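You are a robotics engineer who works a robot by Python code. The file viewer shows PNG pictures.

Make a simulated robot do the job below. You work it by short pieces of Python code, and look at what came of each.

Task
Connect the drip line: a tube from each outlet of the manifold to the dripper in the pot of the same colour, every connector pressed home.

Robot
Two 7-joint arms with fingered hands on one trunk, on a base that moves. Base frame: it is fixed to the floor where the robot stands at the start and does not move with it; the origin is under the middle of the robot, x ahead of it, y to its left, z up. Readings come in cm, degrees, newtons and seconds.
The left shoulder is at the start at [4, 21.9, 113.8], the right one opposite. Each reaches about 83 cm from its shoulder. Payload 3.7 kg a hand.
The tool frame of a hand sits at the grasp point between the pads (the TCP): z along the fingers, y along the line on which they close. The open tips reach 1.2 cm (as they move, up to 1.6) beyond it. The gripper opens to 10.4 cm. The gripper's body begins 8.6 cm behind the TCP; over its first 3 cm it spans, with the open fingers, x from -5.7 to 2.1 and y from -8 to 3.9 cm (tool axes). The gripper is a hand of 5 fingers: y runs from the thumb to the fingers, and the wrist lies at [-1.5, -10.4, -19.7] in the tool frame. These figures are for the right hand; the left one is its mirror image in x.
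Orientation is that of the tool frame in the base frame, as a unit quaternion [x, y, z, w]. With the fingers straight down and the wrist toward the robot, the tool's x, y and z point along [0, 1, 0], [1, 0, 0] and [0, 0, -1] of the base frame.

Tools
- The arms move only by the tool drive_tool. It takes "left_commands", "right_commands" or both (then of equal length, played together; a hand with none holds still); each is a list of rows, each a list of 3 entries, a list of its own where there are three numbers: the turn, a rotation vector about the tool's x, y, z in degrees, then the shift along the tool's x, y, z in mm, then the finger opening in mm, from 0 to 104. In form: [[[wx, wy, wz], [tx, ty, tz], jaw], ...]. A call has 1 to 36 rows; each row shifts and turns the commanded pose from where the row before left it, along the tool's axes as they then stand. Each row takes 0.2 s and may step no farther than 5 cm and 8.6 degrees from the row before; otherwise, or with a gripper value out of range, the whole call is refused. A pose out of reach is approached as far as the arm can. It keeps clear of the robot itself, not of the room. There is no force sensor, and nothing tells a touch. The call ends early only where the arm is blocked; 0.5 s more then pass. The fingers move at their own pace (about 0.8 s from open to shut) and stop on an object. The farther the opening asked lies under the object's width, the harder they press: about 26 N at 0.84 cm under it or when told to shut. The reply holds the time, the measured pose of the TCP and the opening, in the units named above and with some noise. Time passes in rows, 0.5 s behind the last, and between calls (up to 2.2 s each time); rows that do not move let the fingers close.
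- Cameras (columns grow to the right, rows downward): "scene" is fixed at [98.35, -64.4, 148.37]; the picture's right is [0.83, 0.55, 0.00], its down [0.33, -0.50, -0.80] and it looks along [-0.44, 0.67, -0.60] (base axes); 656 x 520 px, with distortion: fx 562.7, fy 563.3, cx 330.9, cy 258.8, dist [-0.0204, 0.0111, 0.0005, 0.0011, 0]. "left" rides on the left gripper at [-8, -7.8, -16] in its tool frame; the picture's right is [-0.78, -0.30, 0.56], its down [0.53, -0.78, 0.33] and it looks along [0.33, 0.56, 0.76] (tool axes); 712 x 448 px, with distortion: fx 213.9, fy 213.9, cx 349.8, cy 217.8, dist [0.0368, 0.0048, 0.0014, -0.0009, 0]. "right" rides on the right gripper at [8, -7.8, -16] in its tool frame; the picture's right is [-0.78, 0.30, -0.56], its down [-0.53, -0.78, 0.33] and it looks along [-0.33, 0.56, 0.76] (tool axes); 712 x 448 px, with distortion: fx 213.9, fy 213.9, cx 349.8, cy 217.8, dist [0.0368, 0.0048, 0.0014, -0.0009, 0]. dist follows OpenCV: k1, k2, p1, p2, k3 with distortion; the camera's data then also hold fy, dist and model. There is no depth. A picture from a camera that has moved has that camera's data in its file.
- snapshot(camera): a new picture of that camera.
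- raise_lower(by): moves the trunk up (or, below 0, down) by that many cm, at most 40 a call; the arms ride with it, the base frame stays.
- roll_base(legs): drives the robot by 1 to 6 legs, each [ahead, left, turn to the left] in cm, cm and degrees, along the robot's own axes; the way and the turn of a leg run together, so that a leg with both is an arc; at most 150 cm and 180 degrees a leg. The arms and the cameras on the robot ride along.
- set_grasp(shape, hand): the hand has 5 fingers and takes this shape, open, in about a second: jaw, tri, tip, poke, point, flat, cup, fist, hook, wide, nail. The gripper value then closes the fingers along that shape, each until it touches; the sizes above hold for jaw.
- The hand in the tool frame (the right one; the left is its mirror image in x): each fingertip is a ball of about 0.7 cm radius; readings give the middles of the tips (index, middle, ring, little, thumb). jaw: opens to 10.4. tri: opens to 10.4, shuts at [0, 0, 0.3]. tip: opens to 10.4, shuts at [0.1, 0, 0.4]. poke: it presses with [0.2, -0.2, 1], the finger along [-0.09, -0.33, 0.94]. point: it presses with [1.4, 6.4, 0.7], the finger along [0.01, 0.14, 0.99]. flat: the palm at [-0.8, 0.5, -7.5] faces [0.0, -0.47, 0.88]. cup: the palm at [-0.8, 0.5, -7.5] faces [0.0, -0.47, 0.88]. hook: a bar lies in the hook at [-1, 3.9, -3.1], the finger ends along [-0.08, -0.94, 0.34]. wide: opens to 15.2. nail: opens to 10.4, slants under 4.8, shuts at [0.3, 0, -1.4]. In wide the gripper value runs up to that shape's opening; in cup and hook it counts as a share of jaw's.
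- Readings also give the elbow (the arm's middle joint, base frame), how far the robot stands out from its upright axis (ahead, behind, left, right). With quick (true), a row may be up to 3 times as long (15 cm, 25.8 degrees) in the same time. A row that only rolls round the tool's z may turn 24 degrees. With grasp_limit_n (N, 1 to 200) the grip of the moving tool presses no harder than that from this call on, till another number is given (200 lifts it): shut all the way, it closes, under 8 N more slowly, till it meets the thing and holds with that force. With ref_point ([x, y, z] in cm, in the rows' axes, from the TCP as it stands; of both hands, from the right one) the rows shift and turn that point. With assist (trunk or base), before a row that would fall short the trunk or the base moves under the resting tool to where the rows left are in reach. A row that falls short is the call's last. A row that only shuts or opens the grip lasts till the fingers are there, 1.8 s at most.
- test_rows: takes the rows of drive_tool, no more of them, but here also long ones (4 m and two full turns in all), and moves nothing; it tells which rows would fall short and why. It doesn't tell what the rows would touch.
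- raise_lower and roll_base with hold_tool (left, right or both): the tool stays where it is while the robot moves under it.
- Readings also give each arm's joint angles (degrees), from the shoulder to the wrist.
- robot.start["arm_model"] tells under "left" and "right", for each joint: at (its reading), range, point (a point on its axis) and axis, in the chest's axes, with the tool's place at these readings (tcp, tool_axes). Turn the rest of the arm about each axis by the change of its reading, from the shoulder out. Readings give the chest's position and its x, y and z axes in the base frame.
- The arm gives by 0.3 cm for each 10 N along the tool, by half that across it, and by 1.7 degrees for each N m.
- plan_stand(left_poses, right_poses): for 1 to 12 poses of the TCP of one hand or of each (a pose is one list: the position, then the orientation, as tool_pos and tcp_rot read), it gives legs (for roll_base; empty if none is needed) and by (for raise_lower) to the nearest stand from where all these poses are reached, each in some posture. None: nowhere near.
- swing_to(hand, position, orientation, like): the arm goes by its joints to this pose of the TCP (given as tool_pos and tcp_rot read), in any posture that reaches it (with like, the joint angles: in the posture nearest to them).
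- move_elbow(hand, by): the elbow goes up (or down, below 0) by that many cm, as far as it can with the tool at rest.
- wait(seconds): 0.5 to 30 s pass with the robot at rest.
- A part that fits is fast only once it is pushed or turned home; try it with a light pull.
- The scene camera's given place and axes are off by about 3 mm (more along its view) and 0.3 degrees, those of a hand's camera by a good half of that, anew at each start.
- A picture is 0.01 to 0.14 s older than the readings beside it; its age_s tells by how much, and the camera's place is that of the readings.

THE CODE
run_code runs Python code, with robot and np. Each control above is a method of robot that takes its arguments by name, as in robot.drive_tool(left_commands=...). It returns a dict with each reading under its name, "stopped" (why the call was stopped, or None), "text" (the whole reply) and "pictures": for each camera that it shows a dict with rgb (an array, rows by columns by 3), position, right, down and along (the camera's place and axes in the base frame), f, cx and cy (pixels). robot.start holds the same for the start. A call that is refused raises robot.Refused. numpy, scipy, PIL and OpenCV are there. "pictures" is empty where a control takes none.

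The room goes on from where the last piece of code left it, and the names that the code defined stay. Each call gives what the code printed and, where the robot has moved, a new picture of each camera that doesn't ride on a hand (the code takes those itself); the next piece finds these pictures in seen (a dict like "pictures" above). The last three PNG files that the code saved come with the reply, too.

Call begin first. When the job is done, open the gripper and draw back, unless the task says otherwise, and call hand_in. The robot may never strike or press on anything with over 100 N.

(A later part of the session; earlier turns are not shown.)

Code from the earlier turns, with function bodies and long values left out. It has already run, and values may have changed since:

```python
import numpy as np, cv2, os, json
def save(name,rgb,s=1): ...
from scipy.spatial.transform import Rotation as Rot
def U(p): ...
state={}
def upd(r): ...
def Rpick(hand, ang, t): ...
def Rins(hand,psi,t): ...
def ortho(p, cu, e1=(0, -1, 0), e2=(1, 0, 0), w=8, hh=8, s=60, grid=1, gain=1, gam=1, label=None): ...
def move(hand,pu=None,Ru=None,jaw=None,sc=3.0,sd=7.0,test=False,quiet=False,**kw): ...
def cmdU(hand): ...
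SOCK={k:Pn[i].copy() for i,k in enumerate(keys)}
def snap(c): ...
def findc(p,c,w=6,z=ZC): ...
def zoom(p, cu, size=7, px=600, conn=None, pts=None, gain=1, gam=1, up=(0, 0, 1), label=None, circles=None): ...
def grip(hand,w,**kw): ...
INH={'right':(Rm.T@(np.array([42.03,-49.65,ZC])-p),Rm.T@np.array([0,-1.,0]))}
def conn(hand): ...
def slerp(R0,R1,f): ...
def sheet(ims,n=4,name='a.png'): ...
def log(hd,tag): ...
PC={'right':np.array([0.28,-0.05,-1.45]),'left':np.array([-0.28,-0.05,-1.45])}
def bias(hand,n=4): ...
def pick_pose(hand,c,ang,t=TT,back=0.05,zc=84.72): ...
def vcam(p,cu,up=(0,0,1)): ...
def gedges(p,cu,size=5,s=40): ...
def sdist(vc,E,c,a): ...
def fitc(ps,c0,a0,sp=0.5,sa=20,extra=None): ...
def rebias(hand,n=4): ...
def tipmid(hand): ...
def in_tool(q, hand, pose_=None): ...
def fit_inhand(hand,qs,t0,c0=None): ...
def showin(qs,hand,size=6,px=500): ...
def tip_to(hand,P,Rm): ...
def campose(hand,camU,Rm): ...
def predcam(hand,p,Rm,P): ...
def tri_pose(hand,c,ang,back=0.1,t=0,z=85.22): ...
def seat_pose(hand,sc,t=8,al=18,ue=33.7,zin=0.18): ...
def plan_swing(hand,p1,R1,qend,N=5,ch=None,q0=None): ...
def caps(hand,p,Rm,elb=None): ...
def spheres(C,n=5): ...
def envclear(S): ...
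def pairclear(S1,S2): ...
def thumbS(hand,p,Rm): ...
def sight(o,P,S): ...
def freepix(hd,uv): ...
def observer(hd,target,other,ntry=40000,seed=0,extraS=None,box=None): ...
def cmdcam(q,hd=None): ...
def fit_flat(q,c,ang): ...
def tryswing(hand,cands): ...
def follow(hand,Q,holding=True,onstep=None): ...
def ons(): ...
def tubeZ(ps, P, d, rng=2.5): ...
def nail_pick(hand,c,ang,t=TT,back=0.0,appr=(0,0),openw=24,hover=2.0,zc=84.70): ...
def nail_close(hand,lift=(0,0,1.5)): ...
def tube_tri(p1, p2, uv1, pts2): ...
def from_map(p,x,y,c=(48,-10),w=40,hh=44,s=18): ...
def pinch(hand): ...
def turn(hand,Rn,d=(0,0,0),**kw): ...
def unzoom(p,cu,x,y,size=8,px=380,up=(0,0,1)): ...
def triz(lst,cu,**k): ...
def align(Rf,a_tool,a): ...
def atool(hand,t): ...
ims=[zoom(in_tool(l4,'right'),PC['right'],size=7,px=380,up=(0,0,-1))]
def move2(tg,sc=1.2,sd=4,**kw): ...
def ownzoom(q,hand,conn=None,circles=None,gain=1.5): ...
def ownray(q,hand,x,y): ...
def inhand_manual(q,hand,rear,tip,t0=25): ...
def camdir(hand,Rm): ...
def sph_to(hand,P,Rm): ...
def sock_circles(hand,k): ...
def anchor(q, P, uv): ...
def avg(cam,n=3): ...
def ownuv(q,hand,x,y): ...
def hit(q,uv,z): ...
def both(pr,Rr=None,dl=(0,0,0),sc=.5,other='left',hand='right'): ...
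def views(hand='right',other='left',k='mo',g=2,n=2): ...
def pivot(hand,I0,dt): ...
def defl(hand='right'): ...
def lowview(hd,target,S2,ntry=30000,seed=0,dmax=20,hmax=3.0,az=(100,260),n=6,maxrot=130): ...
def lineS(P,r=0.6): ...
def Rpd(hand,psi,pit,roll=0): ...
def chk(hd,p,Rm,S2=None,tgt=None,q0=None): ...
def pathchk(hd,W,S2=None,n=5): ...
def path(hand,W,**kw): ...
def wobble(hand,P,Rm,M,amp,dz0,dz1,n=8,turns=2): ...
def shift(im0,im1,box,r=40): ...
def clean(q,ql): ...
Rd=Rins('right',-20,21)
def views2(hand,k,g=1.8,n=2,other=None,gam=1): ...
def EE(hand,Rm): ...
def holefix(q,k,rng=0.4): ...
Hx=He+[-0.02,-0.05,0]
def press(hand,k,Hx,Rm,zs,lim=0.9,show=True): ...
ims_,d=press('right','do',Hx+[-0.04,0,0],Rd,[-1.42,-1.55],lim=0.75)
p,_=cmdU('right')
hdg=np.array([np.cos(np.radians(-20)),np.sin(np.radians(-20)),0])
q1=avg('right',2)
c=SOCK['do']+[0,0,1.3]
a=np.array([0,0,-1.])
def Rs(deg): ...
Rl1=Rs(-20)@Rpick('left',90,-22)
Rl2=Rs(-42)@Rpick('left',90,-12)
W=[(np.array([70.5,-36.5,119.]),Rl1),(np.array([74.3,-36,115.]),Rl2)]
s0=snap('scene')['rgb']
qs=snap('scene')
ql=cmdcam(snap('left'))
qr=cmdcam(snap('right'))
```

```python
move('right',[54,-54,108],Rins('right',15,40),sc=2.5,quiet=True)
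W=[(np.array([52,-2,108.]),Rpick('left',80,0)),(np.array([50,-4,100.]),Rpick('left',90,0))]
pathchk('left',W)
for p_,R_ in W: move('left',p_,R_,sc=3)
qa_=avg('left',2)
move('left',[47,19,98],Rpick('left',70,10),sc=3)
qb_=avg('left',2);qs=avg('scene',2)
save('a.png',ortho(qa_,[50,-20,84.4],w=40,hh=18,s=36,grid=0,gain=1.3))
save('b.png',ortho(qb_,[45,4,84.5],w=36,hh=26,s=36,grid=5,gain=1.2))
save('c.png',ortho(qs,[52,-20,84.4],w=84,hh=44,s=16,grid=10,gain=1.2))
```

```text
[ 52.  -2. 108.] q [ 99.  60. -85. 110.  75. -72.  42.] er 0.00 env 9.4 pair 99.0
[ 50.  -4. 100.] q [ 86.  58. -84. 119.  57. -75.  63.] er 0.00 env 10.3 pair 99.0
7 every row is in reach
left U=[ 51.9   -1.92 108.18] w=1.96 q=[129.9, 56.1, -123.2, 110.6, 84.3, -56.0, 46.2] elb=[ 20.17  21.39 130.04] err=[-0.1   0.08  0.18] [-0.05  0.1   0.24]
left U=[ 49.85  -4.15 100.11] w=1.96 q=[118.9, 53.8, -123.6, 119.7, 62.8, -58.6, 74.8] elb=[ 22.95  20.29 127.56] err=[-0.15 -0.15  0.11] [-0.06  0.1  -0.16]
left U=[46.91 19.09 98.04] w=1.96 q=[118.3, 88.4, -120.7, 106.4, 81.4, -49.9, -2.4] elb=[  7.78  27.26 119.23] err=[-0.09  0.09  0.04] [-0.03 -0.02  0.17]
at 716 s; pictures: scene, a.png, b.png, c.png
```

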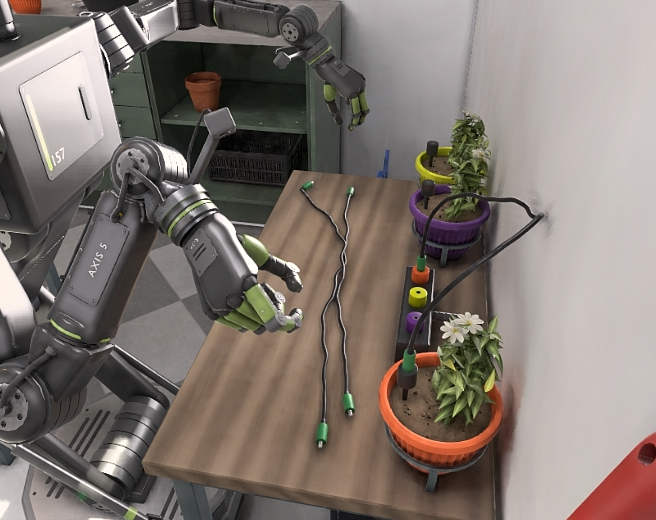

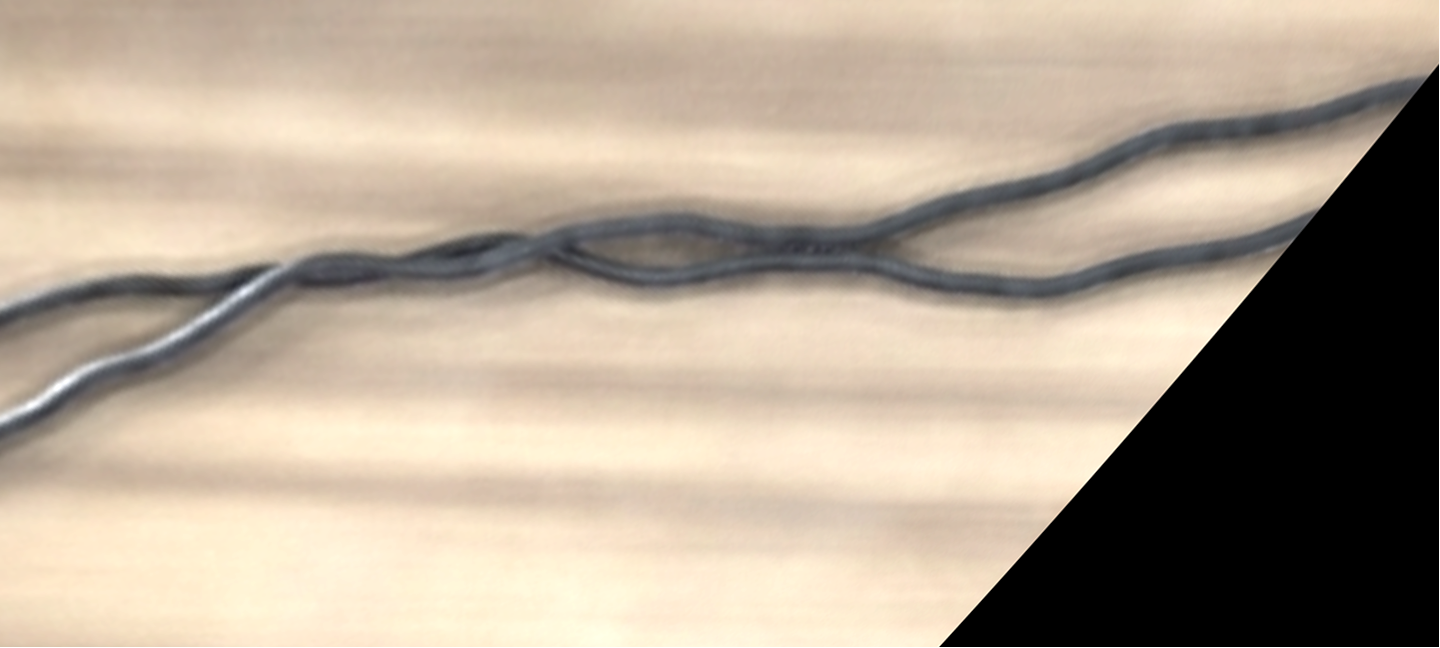

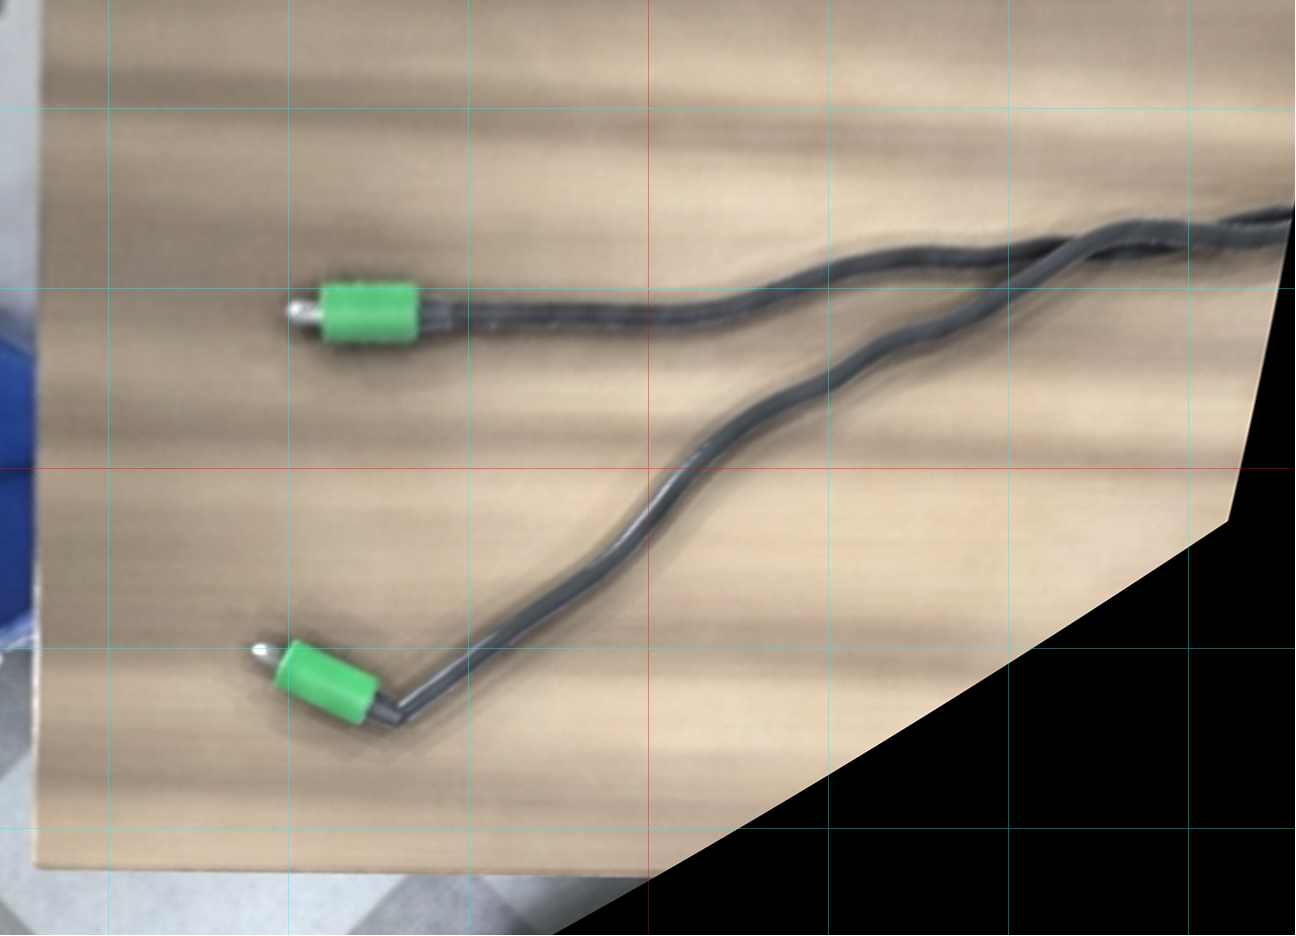

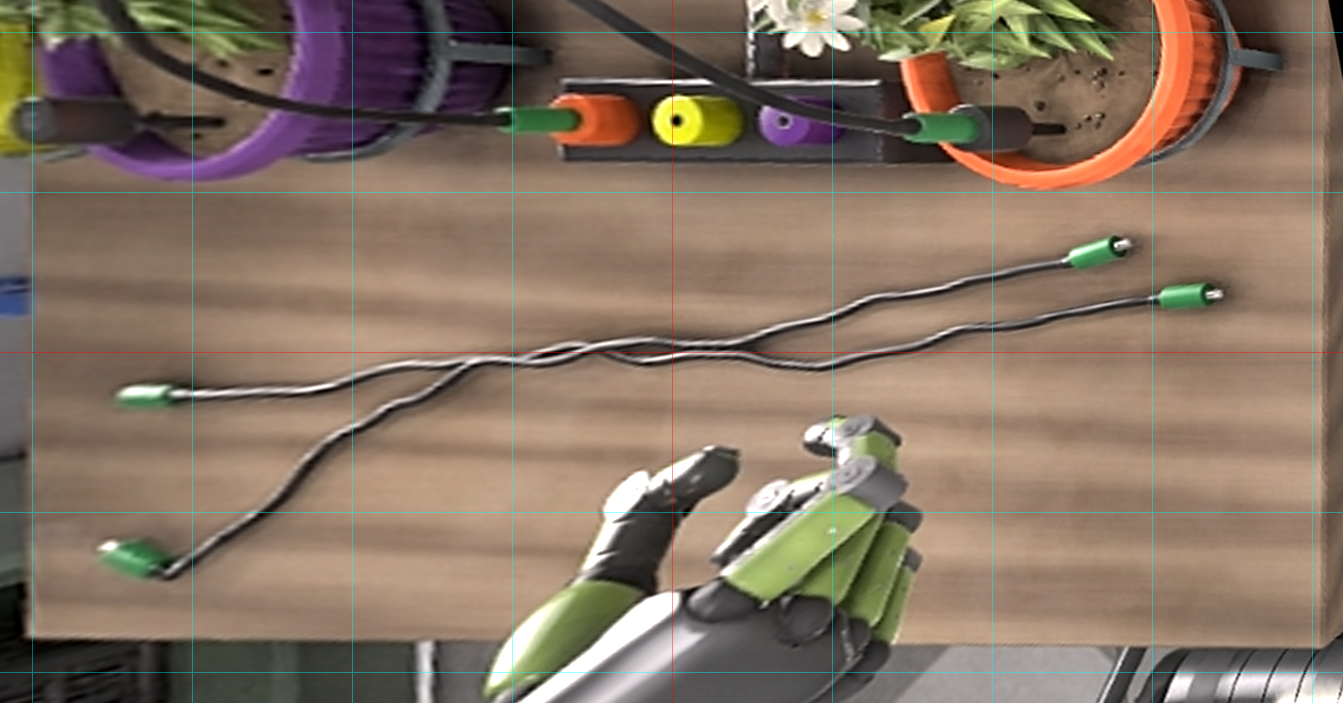

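```python
c,a=fitc([qb_,qs],[39,12.9,84.75],[np.cos(np.radians(65)),np.sin(np.radians(65)),0]);print(c,a)
cA,anA=fit_flat(qb_,findc(qb_,[39,12.9],w=5)[0],65);print(cA,anA)
r=upd(robot.set_grasp(shape='nail',hand='left'));print(state['left_shape'],state['left_width'])
p,Rm=pick_pose('left',cA,anA,28,0.0,84.70);print(p,PC)
pathchk('left',[(p+[0,0,7],Rm),(p,Rm),(p+[4,0,15],Rm)])
save('a.png',np.hstack([zoom(x,c,size=7,px=500,conn=(c,a),gain=1.3) for x in (qb_,qs)]))
```

```text
[39.01 12.9  84.59] [0.43 0.9  0.03]
[39.01 12.88 84.73] 63.65058126664528
nail 9.31
[39.46 13.69 83.55] {'right': array([ 0.28, -0.05, -1.45]), 'left': array([-0.28, -0.05, -1.45])}
[39.46 13.69 90.55] q [ 58.  94. -83. 132.  28. -46.  31.] er 0.00 env 3.9 pair 99.0
[39.46 13.69 83.55] q [ 33.  87. -71. 125.  11. -42.  43.] er 0.00 env -3.1 pair 99.0
[43.46 13.69 98.55] q [ 44.  91. -49. 129.  51. -56.  15.] er 0.00 env -0.1 pair 99.0
9 every row is in reach
at 718 s; pictures: scene, a.png
```

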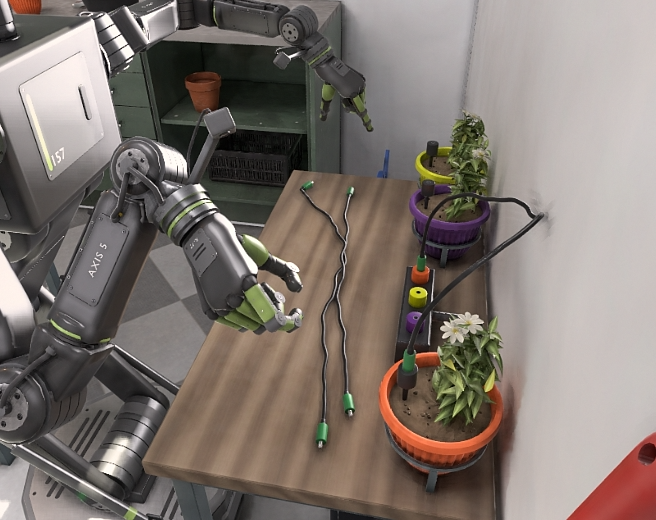

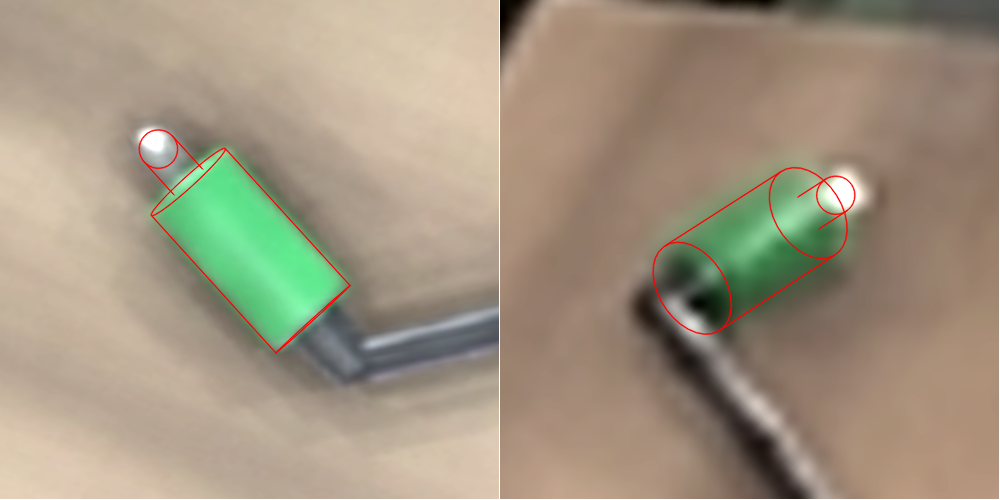

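```python
ims.clear()
im=nail_pick('left',cA,anA,28)
nail_close('left')
save('b.png',im);sheet(ims,3)
ql=avg('left',1);save('c.png',ownzoom(ql,'left',gain=1.4))
```

```text
refined [38.85 12.84 84.73] 64.5
left U=[39.32 13.79 83.79] w=2.36 q=[98.7, 86.5, -139.2, 125.7, 7.5, -41.8, 48.9] elb=[  8.56  27.4  118.2 ] err=[0.01 0.14 0.24] [0.26 0.33 0.03]
open 724.1 2.36 (array([347.36, 252.13]), 327) [[-0.23, 1.86, -1.36], [0.93, -0.4, -4.7], [-0.18, -2.04, -1.48]]
left w 0.96 [[-0.43, 1.1, -1.43], [0.81, -0.38, -5.26], [-0.27, -1.38, -1.49]]
shut 726.3 0.93 (array([348.25, 250.86]), 293) [[-0.43, 1.1, -1.43], [0.9, -0.4, -5.41], [-0.27, -1.38, -1.49]]
left w 0.85 [[-0.34, 0.95, -1.33], [0.86, -0.3, -5.6], [-0.27, -1.38, -1.49]]
lift 727.7 0.85 (array([348.66, 251.56]), 308) [[-0.34, 0.95, -1.33], [0.86, -0.3, -5.6], [-0.27, -1.38, -1.49]]
at 728 s; pictures: scene, b.png, a.png, c.png
```

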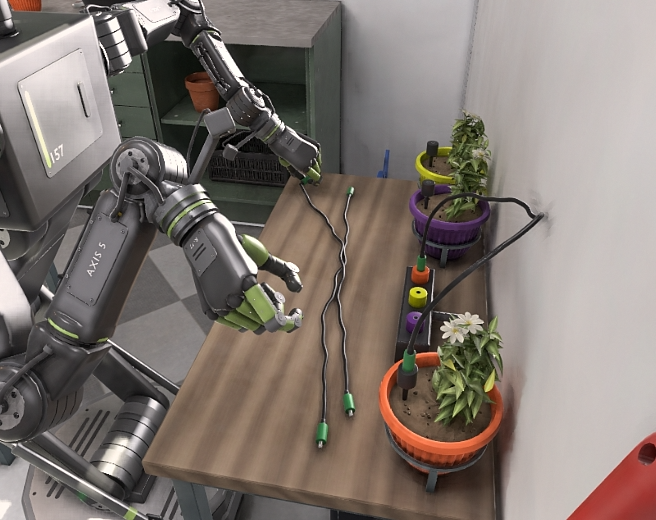

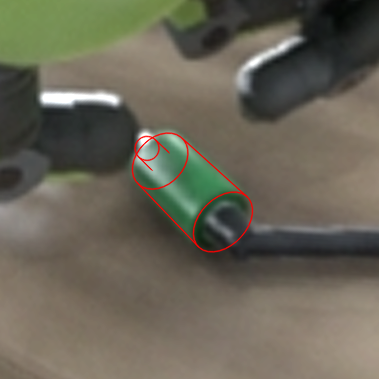

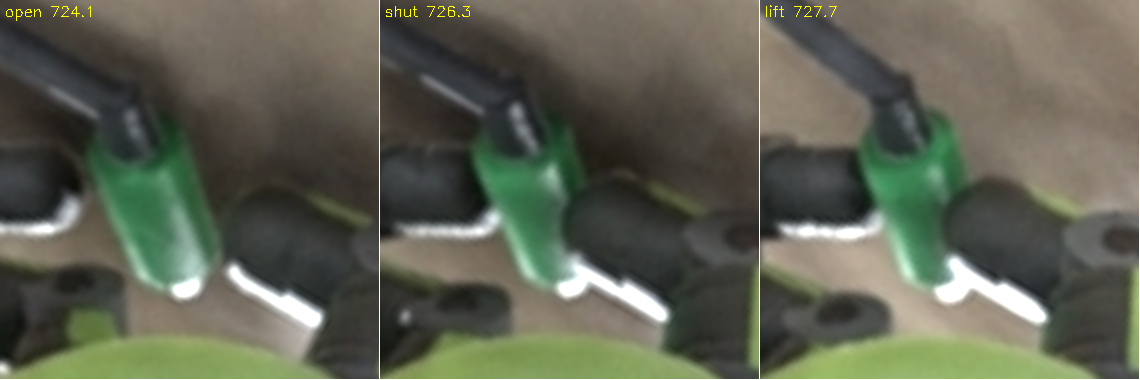

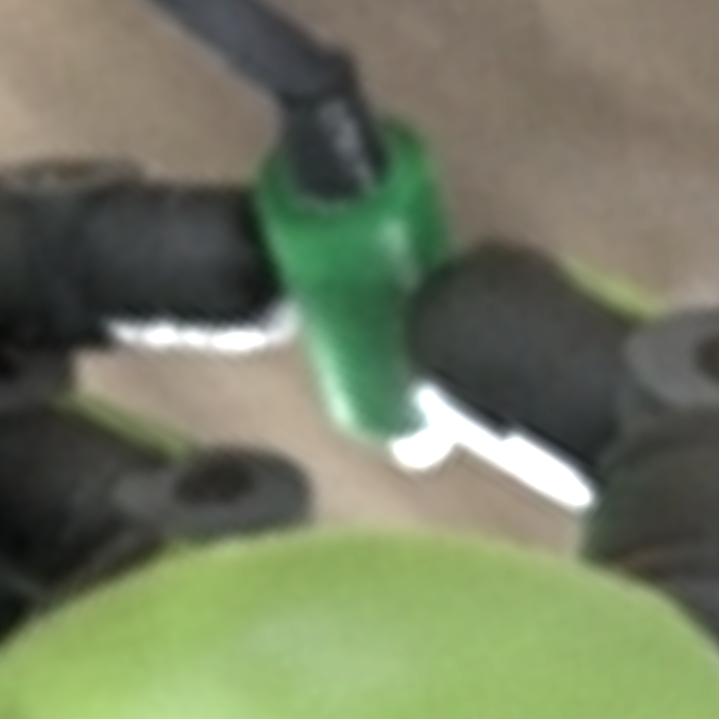

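```python
Ra=Rpick('left',115,28);Rb=Rins('left',-30,28);Rmid=slerp(Rpick('left',150,28),Rb,0.5)
W=[(np.array([44,13,92.]),Rpick('left',100,28)),(np.array([48,9,98.]),slerp(Rpick('left',135,28),Rb,0.3)),(np.array([52,4,102.]),slerp(Rpick('left',150,28),Rb,0.65)),(np.array([57,-2,103.]),Rb),(np.array([67,-6,101.]),Rb)]
SR=spheres(caps('right',*cmdU('right'),U(state['right_elbow'])))
pathchk('left',W,SR)
```

```text
[44. 13. 92.] q [ 65.  71. -80. 123.  30. -88.  57.] er 0.00 env -0.2 pair 40.0
[48.  9. 98.] q [ 88.  63. -91. 117.  49. -97. 101.] er 0.00 env 6.6 pair 38.3
[ 52.   4. 102.] q [ 80.  66. -81. 123.  40. -87. 128.] er 0.00 env 11.9 pair 37.8
[ 57.  -2. 103.] q [ 28.  45. -31. 124.   2. -75. 127.] er 0.00 env 7.6 pair 35.9
[ 67.  -6. 101.] q [ 32.  15. -19.  99.  -9. -65. 104.] er 0.00 env -2.2 pair 33.7
22 every row is in reach
at 728 s; pictures: scene
```

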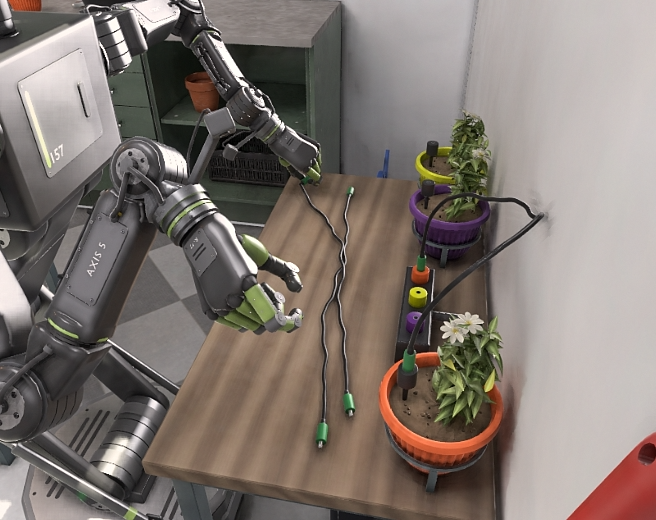

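```python
ims.clear();SS=[]
for p_,R_ in W[:4]:
    move('left',p_,R_,sc=1.5,sd=5);log('left','w');SS.append(snap('scene')['rgb'][60:320,230:560])
    if state['left_width']<0.4: break
sheet(ims,4);save('b.png',np.vstack([np.hstack(SS[:2]),np.hstack(SS[2:])]),2)
```

```text
left U=[43.89 13.11 92.17] w=0.75 q=[97.6, 69.4, -118.2, 124.2, 35.1, -82.1, 67.0] elb=[ 17.87  24.71 120.15] err=[-0.11  0.11  0.17] [0.03 0.37 0.1 ]
w 730.0 0.75 (array([350.44, 252.63]), 237) [[-0.49, 1.06, -1.26], [0.91, -0.19, -5.84], [-0.28, -1.26, -1.52]]
left U=[47.99  9.18 98.18] w=0.74 q=[97.6, 63.6, -102.9, 117.9, 51.7, -93.4, 103.5] elb=[ 20.65  23.69 120.96] err=[-0.01  0.18  0.18] [ 0.05  0.03 -0.32]
w 732.5 0.74 (array([348.69, 251.63]), 313) [[-0.49, 1.06, -1.26], [0.91, -0.19, -5.84], [-0.28, -1.26, -1.52]]
left U=[ 51.89   3.92 102.18] w=0.74 q=[93.0, 66.5, -95.3, 124.2, 43.0, -83.2, 131.9] elb=[ 19.46  24.25 120.03] err=[-0.11 -0.08  0.18] [-0.09 -0.01 -0.15]
w 734.6 0.74 (array([348.9 , 251.36]), 328) [[-0.49, 1.06, -1.26], [0.91, -0.19, -5.84], [-0.46, -1.37, -1.53]]
left U=[ 57.02  -1.97 103.03] w=0.68 q=[79.3, 61.9, -95.4, 124.4, 7.5, -71.6, 165.0] elb=[ 21.35  23.14 116.21] err=[0.02 0.03 0.03] [ 0.01  0.14 -0.26]
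w 736.3 0.68 (array([348.61, 251.96]), 371) [[-0.25, 1.04, -1.27], [0.91, -0.19, -5.84], [-0.31, -1.31, -1.54]]
at 736 s; pictures: scene, a.png, b.png
```

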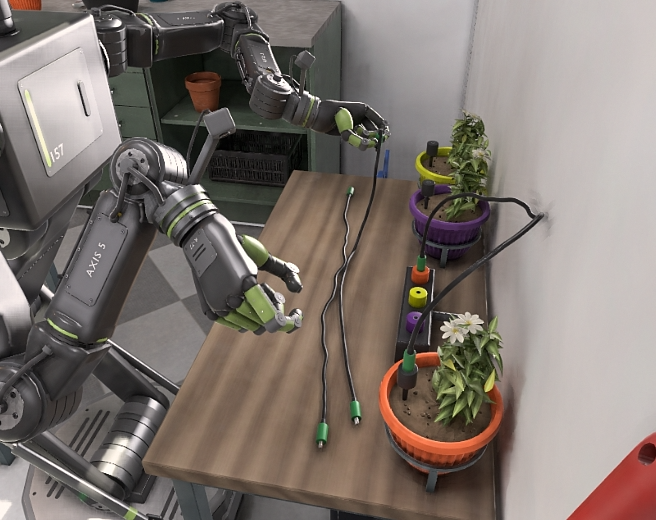

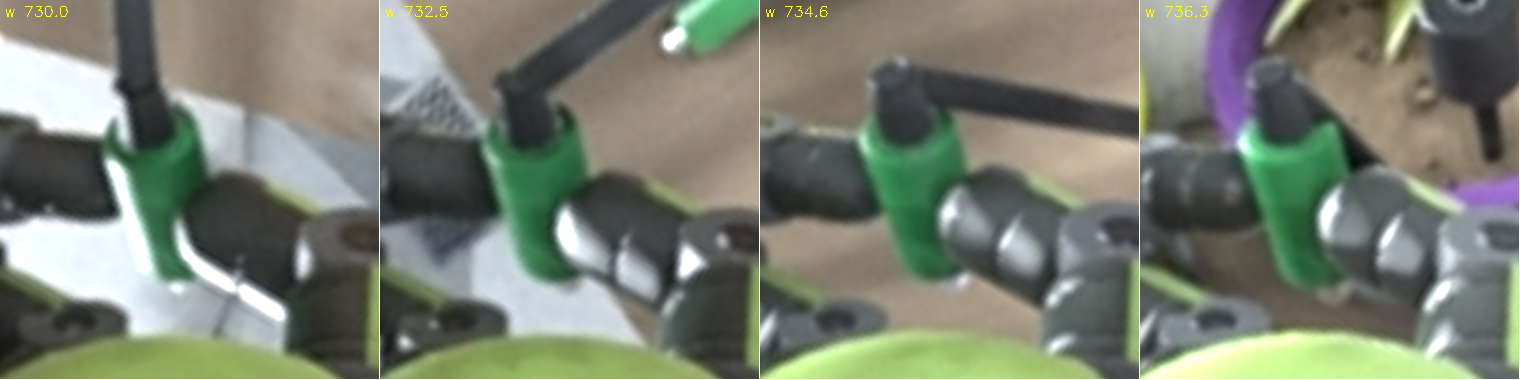

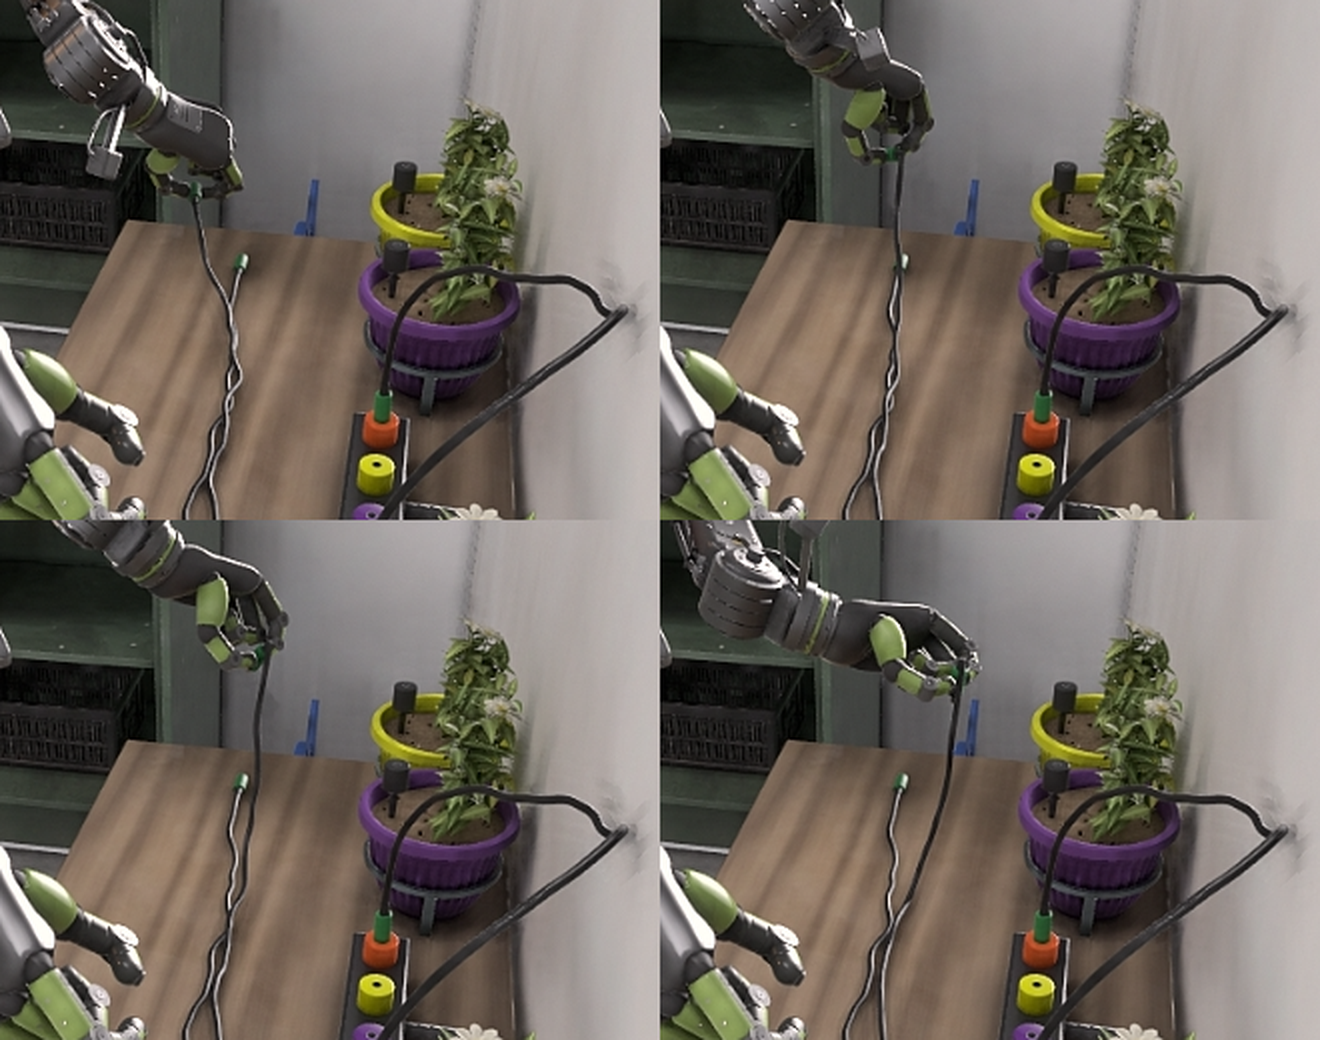

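```python
rebias('left',3)
ql=avg('left',3);qs=avg('scene',3)
p,Rm=cmdU('left');c0=p+Rm@np.array([-0.3,-0.15,-1.45]);a0=Rm@atool('left',24)
c,a=fitc([ql,qs],c0,a0);print(Rm.T@(c-p),Rm.T@a,a)
INH['left']=(Rm.T@(c-p),Rm.T@a)
save('a.png',np.hstack([ownzoom(ql,'left',conn=INH['left'],gain=1.6),zoom(qs,c,size=7,px=720,conn=(c,a),gain=1.4)]))
save('b.png',np.hstack([ownzoom(ql,'left',gain=2.2),zoom(qs,c,size=7,px=720,gain=1.4)]))
```

```text
[-0.27 -0.06 -0.97] [0.9  0.05 0.42] [-0.02  0.07 -1.  ]
at 736 s; pictures: a.png, b.png
```

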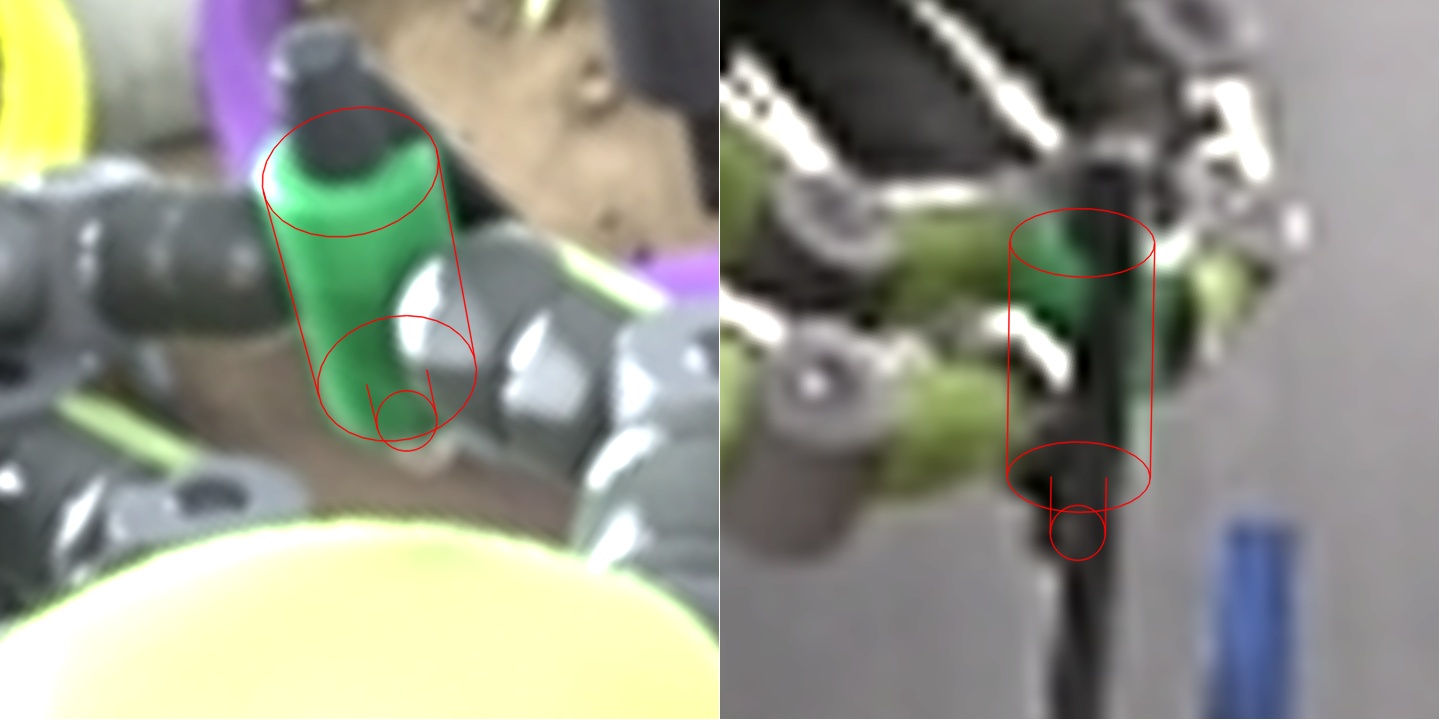

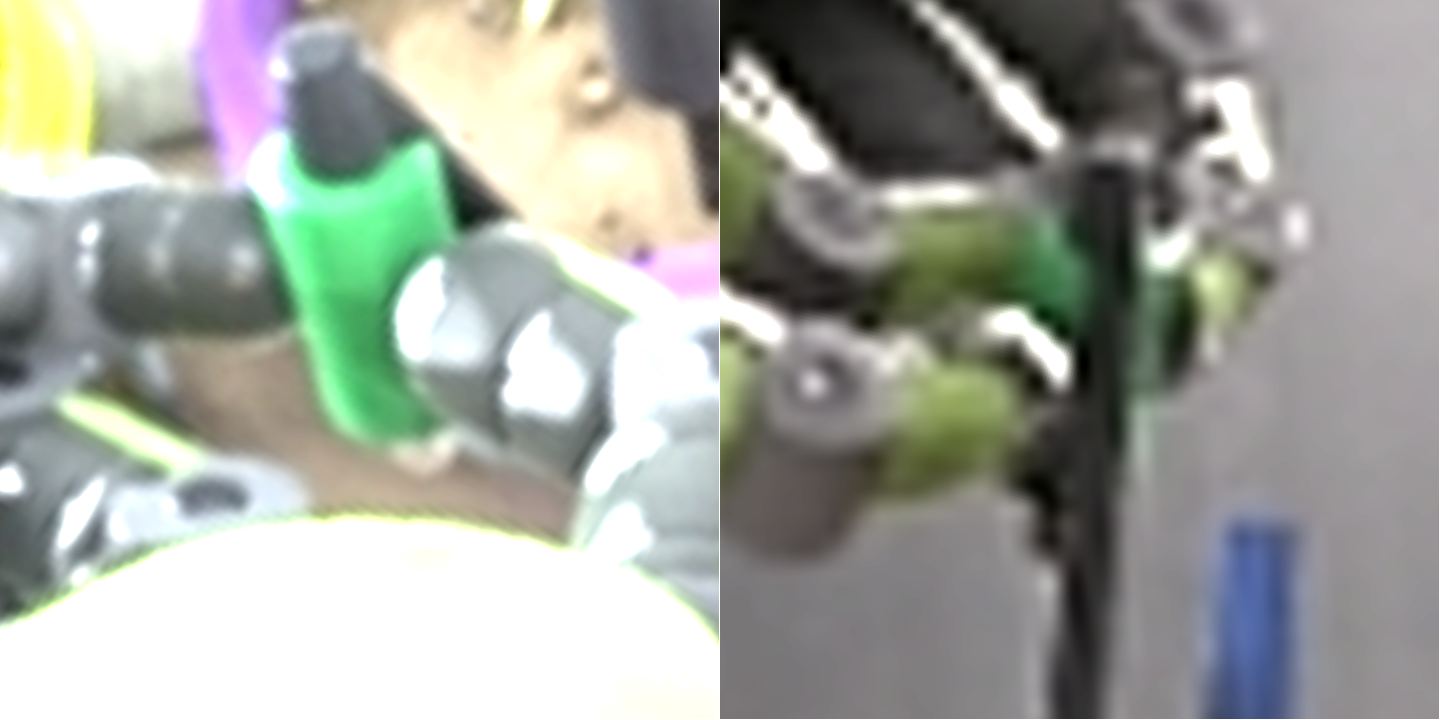

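```python
c,a=inhand_manual(ql,'left',(347,158),(418,437))
INH['left']=(c,a);tL=np.degrees(np.arctan2(a[2],a[0]))
Rd=Rins('left',-30,tL);cd=camdir('left',Rd);print(cd)
q1=ql;E1,E2=EE('left',Rd);print(E1,E2)
H=SOCK['dp'].copy()
P0=sph_to('left',H+cd*2.6,Rd)
P1=P0+1.7*E1-0.55*E2;P1=P1+cd*(P0[2]+0.3-P1[2])/cd[2];print(P0,P1)
pathchk('left',[(P1+[-2,0,1],Rd),(P1,Rd),(sph_to('left',H+[0,0,-1.5],Rd),Rd)])
move('left',P1+[-2,0,1],Rd,sc=1.2);move('left',P1,Rd,sc=.6)
q1,qs1,im1=views2('left','dp',g=2.2);save('a.png',im1)
He=holefix(q1,'dp',0.6);Hs=holefix(qs1,'dp',0.6)
save('b.png',ortho(q1,SOCK['dp'],w=3,hh=3,s=150,gain=2.5,grid=0.5))
```

```text
in hand [-0.45 -0.26 -1.31] [ 0.93 -0.02  0.37] t=21.5 res [ 0.05  1.23  0.49 -1.21 -0.28]
[-0.68 -0.05  0.74]
[-0.06 -0.98 -0.17] [ 0.71 -0.17  0.68]
[ 65.48  -5.72 101.14] [ 64.09  -7.37 101.44]
[ 62.09  -7.37 102.44] q [ 24.  19. -22. 112. -13. -65. 113.] er 0.00 env 1.8 pair 99.0
[ 64.09  -7.37 101.44] q [ 24.  13. -17. 107. -14. -61. 107.] er 0.00 env -0.3 pair 99.0
[67.24 -5.58 97.73] q [ 24.  12. -15.  96. -14. -51. 108.] er 0.00 env -3.9 pair 99.0
5 every row is in reach
left U=[ 62.3   -7.39 102.34] w=0.67 q=[65.7, 48.0, -81.2, 112.9, -1.5, -73.0, 163.8] elb=[ 25.93  18.06 110.22] err=[ 0.2  -0.02 -0.1 ] [0.13 0.05 0.13]
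left U=[ 64.07  -7.58 101.59] w=0.66 q=[59.2, 45.0, -73.1, 107.9, -3.5, -69.7, 158.8] elb=[ 25.61  17.   107.66] err=[-0.02 -0.21  0.15] [0.13 0.05 0.13]
hole [-0.19  0.03  0.  ] score 47
hole [0.37 0.47 0.  ] score 12
at 740 s; pictures: scene, a.png, b.png
```

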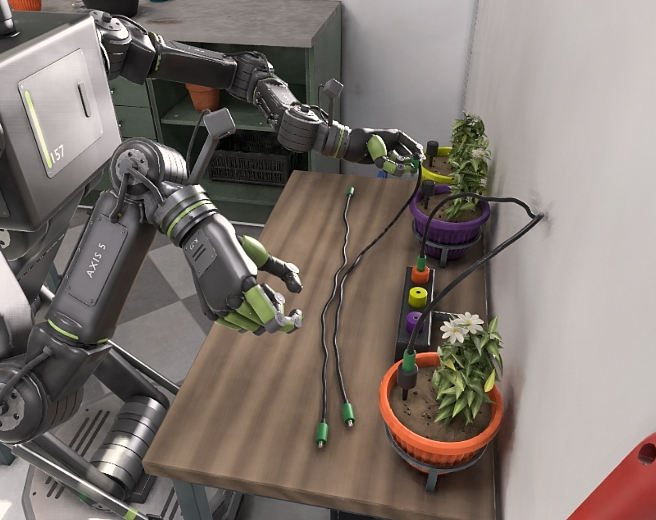

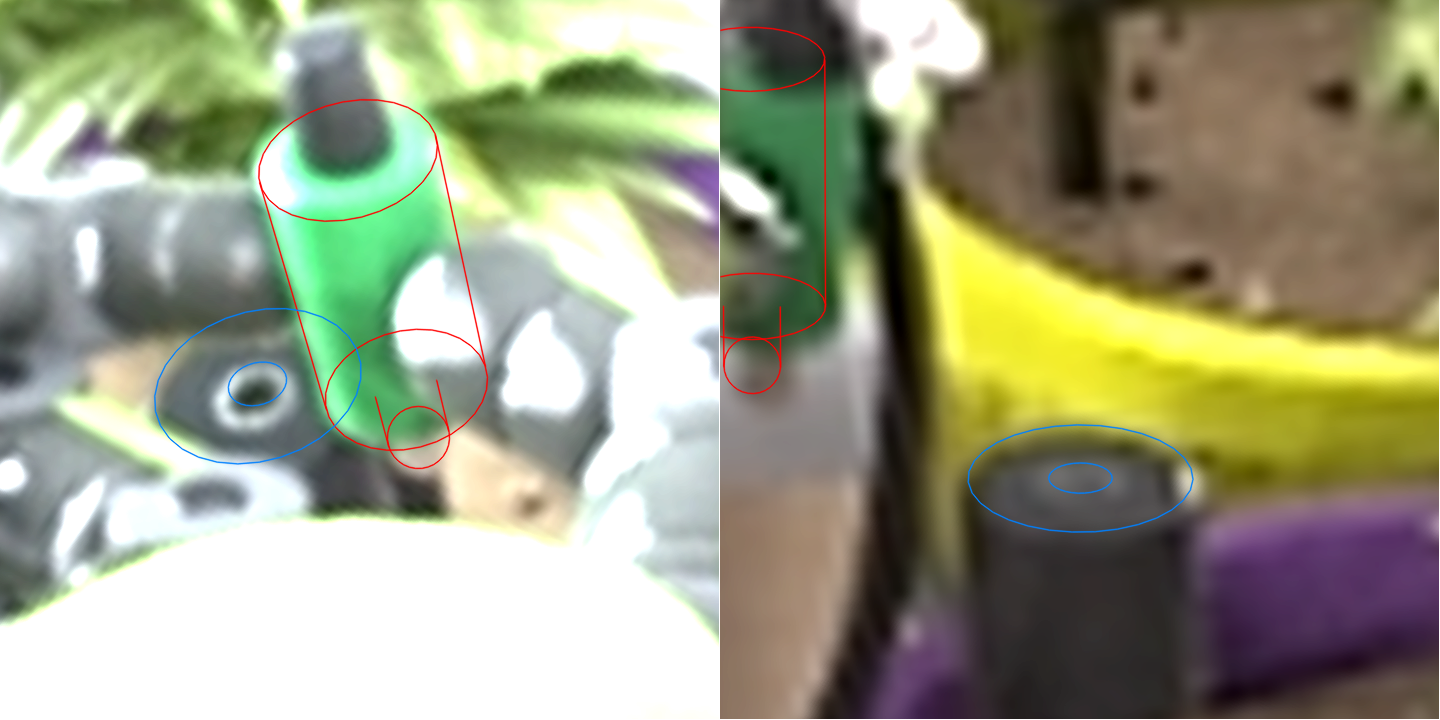

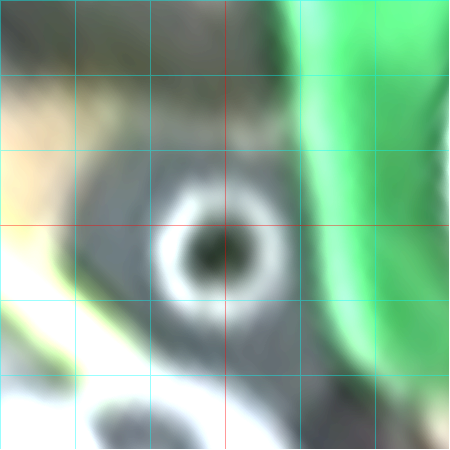

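```python
SLh=np.vstack([spheres(caps('left',*cmdU('left'),U(state['left_elbow']))),lineS([[66.4,-22.3,91],[67,-22,100],[72,-23,110],[77,-28,114],[77,-40,115],[70,-48,111],[66,-51,101]]),lineS([[64,-7,103],[62,-12,92],[54,-26,85]])])
tg=SOCK['dp']+[0,0,1]
for psi,pit,ro,cam in [(20,10,-10,[44,-22,100]),(15,10,-20,[45,-21,100]),(10,10,-20,[46,-20,100]),(0,10,-25,[46,-19,100])]:
    Rm=Rpd('right',psi,pit,ro);p=campose('right',cam,Rm);chk('right',p,Rm,SLh,tg)
```

```text
tcp [ 62.52 -22.2  106.15] cam [ 44. -22. 100.] q [ 52.  22. -75.  91. -75. -45. 110.] er 0.00 env 9.6 pair 4.0 [153. 227.]
tcp [ 63.16 -21.15 107.13] cam [ 45. -21. 100.] q [ 54.  21. -75.  91. -70. -43.  96.] er 0.00 env 10.6 pair 4.0 [155. 204.]
tcp [ 64.08 -21.74 107.13] cam [ 46. -20. 100.] q [ 54.  19. -75.  89. -67. -47.  92.] er 0.00 env 10.5 pair 3.2 [135. 185.]
tcp [ 63.57 -22.95 107.51] cam [ 46. -19. 100.] q [ 54.  18. -75.  92. -61. -55.  76.] er 0.00 env 11.4 pair 4.0 [117. 141.]
at 740 s; pictures: none, as the robot has not moved
```

```python
Rm=Rpd('right',12,8,-18);p=campose('right',[42,-19,99.3],Rm)
W=[(np.array([58,-42,110.]),Rpd('right',10,25,20)),(p+[0,-8,1],Rm),(p,Rm)]
pathchk('right',W,SLh)
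```

```text
[ 58. -42. 110.] q [ 23.  27. -29. 124. -32. -52.  72.] er 0.00 env 8.2 pair 8.9
[ 59.93 -28.5  107.87] q [ 29.  22. -45. 104. -79. -26.  87.] er 0.00 env 7.8 pair 9.1
[ 59.93 -20.5  106.87] q [ 38.  14. -59.  95. -79. -38.  86.] er 0.00 env 7.2 pair 6.2
16 every row is in reach
at 742 s; pictures: scene
```

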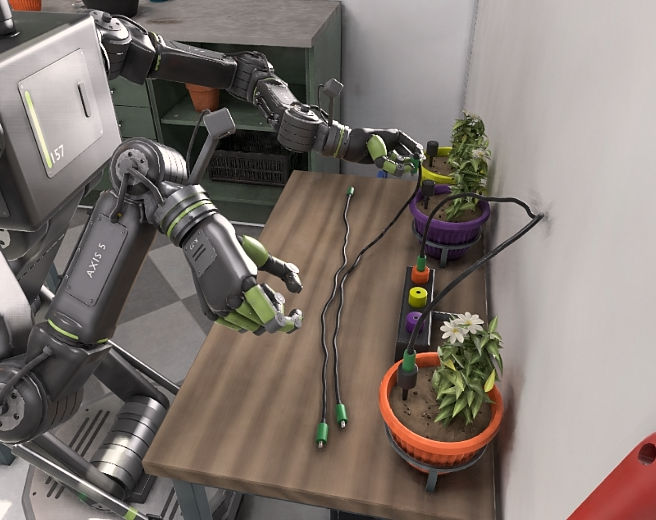

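```python
for p_,R_ in W: move('right',p_,R_,sc=3)
def views3(hand,other,k,g=1.8,n=2,size=7,px=480):
    q=avg(hand,n);qs=avg('scene',n);qo=avg(other,n);cw,aw=conn(hand);ci=[(SOCK[k],np.array([0,0,1.]),.31),(SOCK[k],np.array([0,0,1.]),1.36 if k[0]=='m' else 1.1)]
    o=[cv2.resize(ownzoom(q,hand,conn=INH[hand],circles=sock_circles(hand,k),gain=g),(px,px),interpolation=cv2.INTER_AREA)]+[zoom(x,SOCK[k]+[0,0,1.3],size=size,px=px,gain=1.5,conn=(cw,aw),circles=ci) for x in (qo,qs)]
    return (q,qo,qs),np.hstack(o)
Q,im=views3('left','right','dp',size=10);save('a.png',im);save('b.png',Q[1]['rgb'],1.8)
```

```text
right U=[ 57.8  -41.98 109.96] w=3.25 q=[36.5, 41.6, -48.7, 124.6, -34.0, -63.5, 91.3] elb=[ 21.51 -67.95 100.2 ] err=[-0.2   0.02 -0.04] [-0.28 -0.12 -0.08]
right U=[ 59.91 -28.14 108.01] w=3.25 q=[43.9, 30.5, -65.7, 103.9, -72.9, -42.9, 92.5] elb=[ 25.34 -62.37  99.68] err=[-0.02  0.37  0.14] [-0.08 -0.25 -0.27]
right U=[ 60.05 -20.19 106.91] w=3.25 q=[45.0, 17.2, -68.6, 95.3, -73.9, -45.8, 87.6] elb=[ 27.93 -55.34  98.13] err=[0.12 0.32 0.04] [-0.08 -0.25 -0.27]
at 750 s; pictures: scene, a.png, b.png
```

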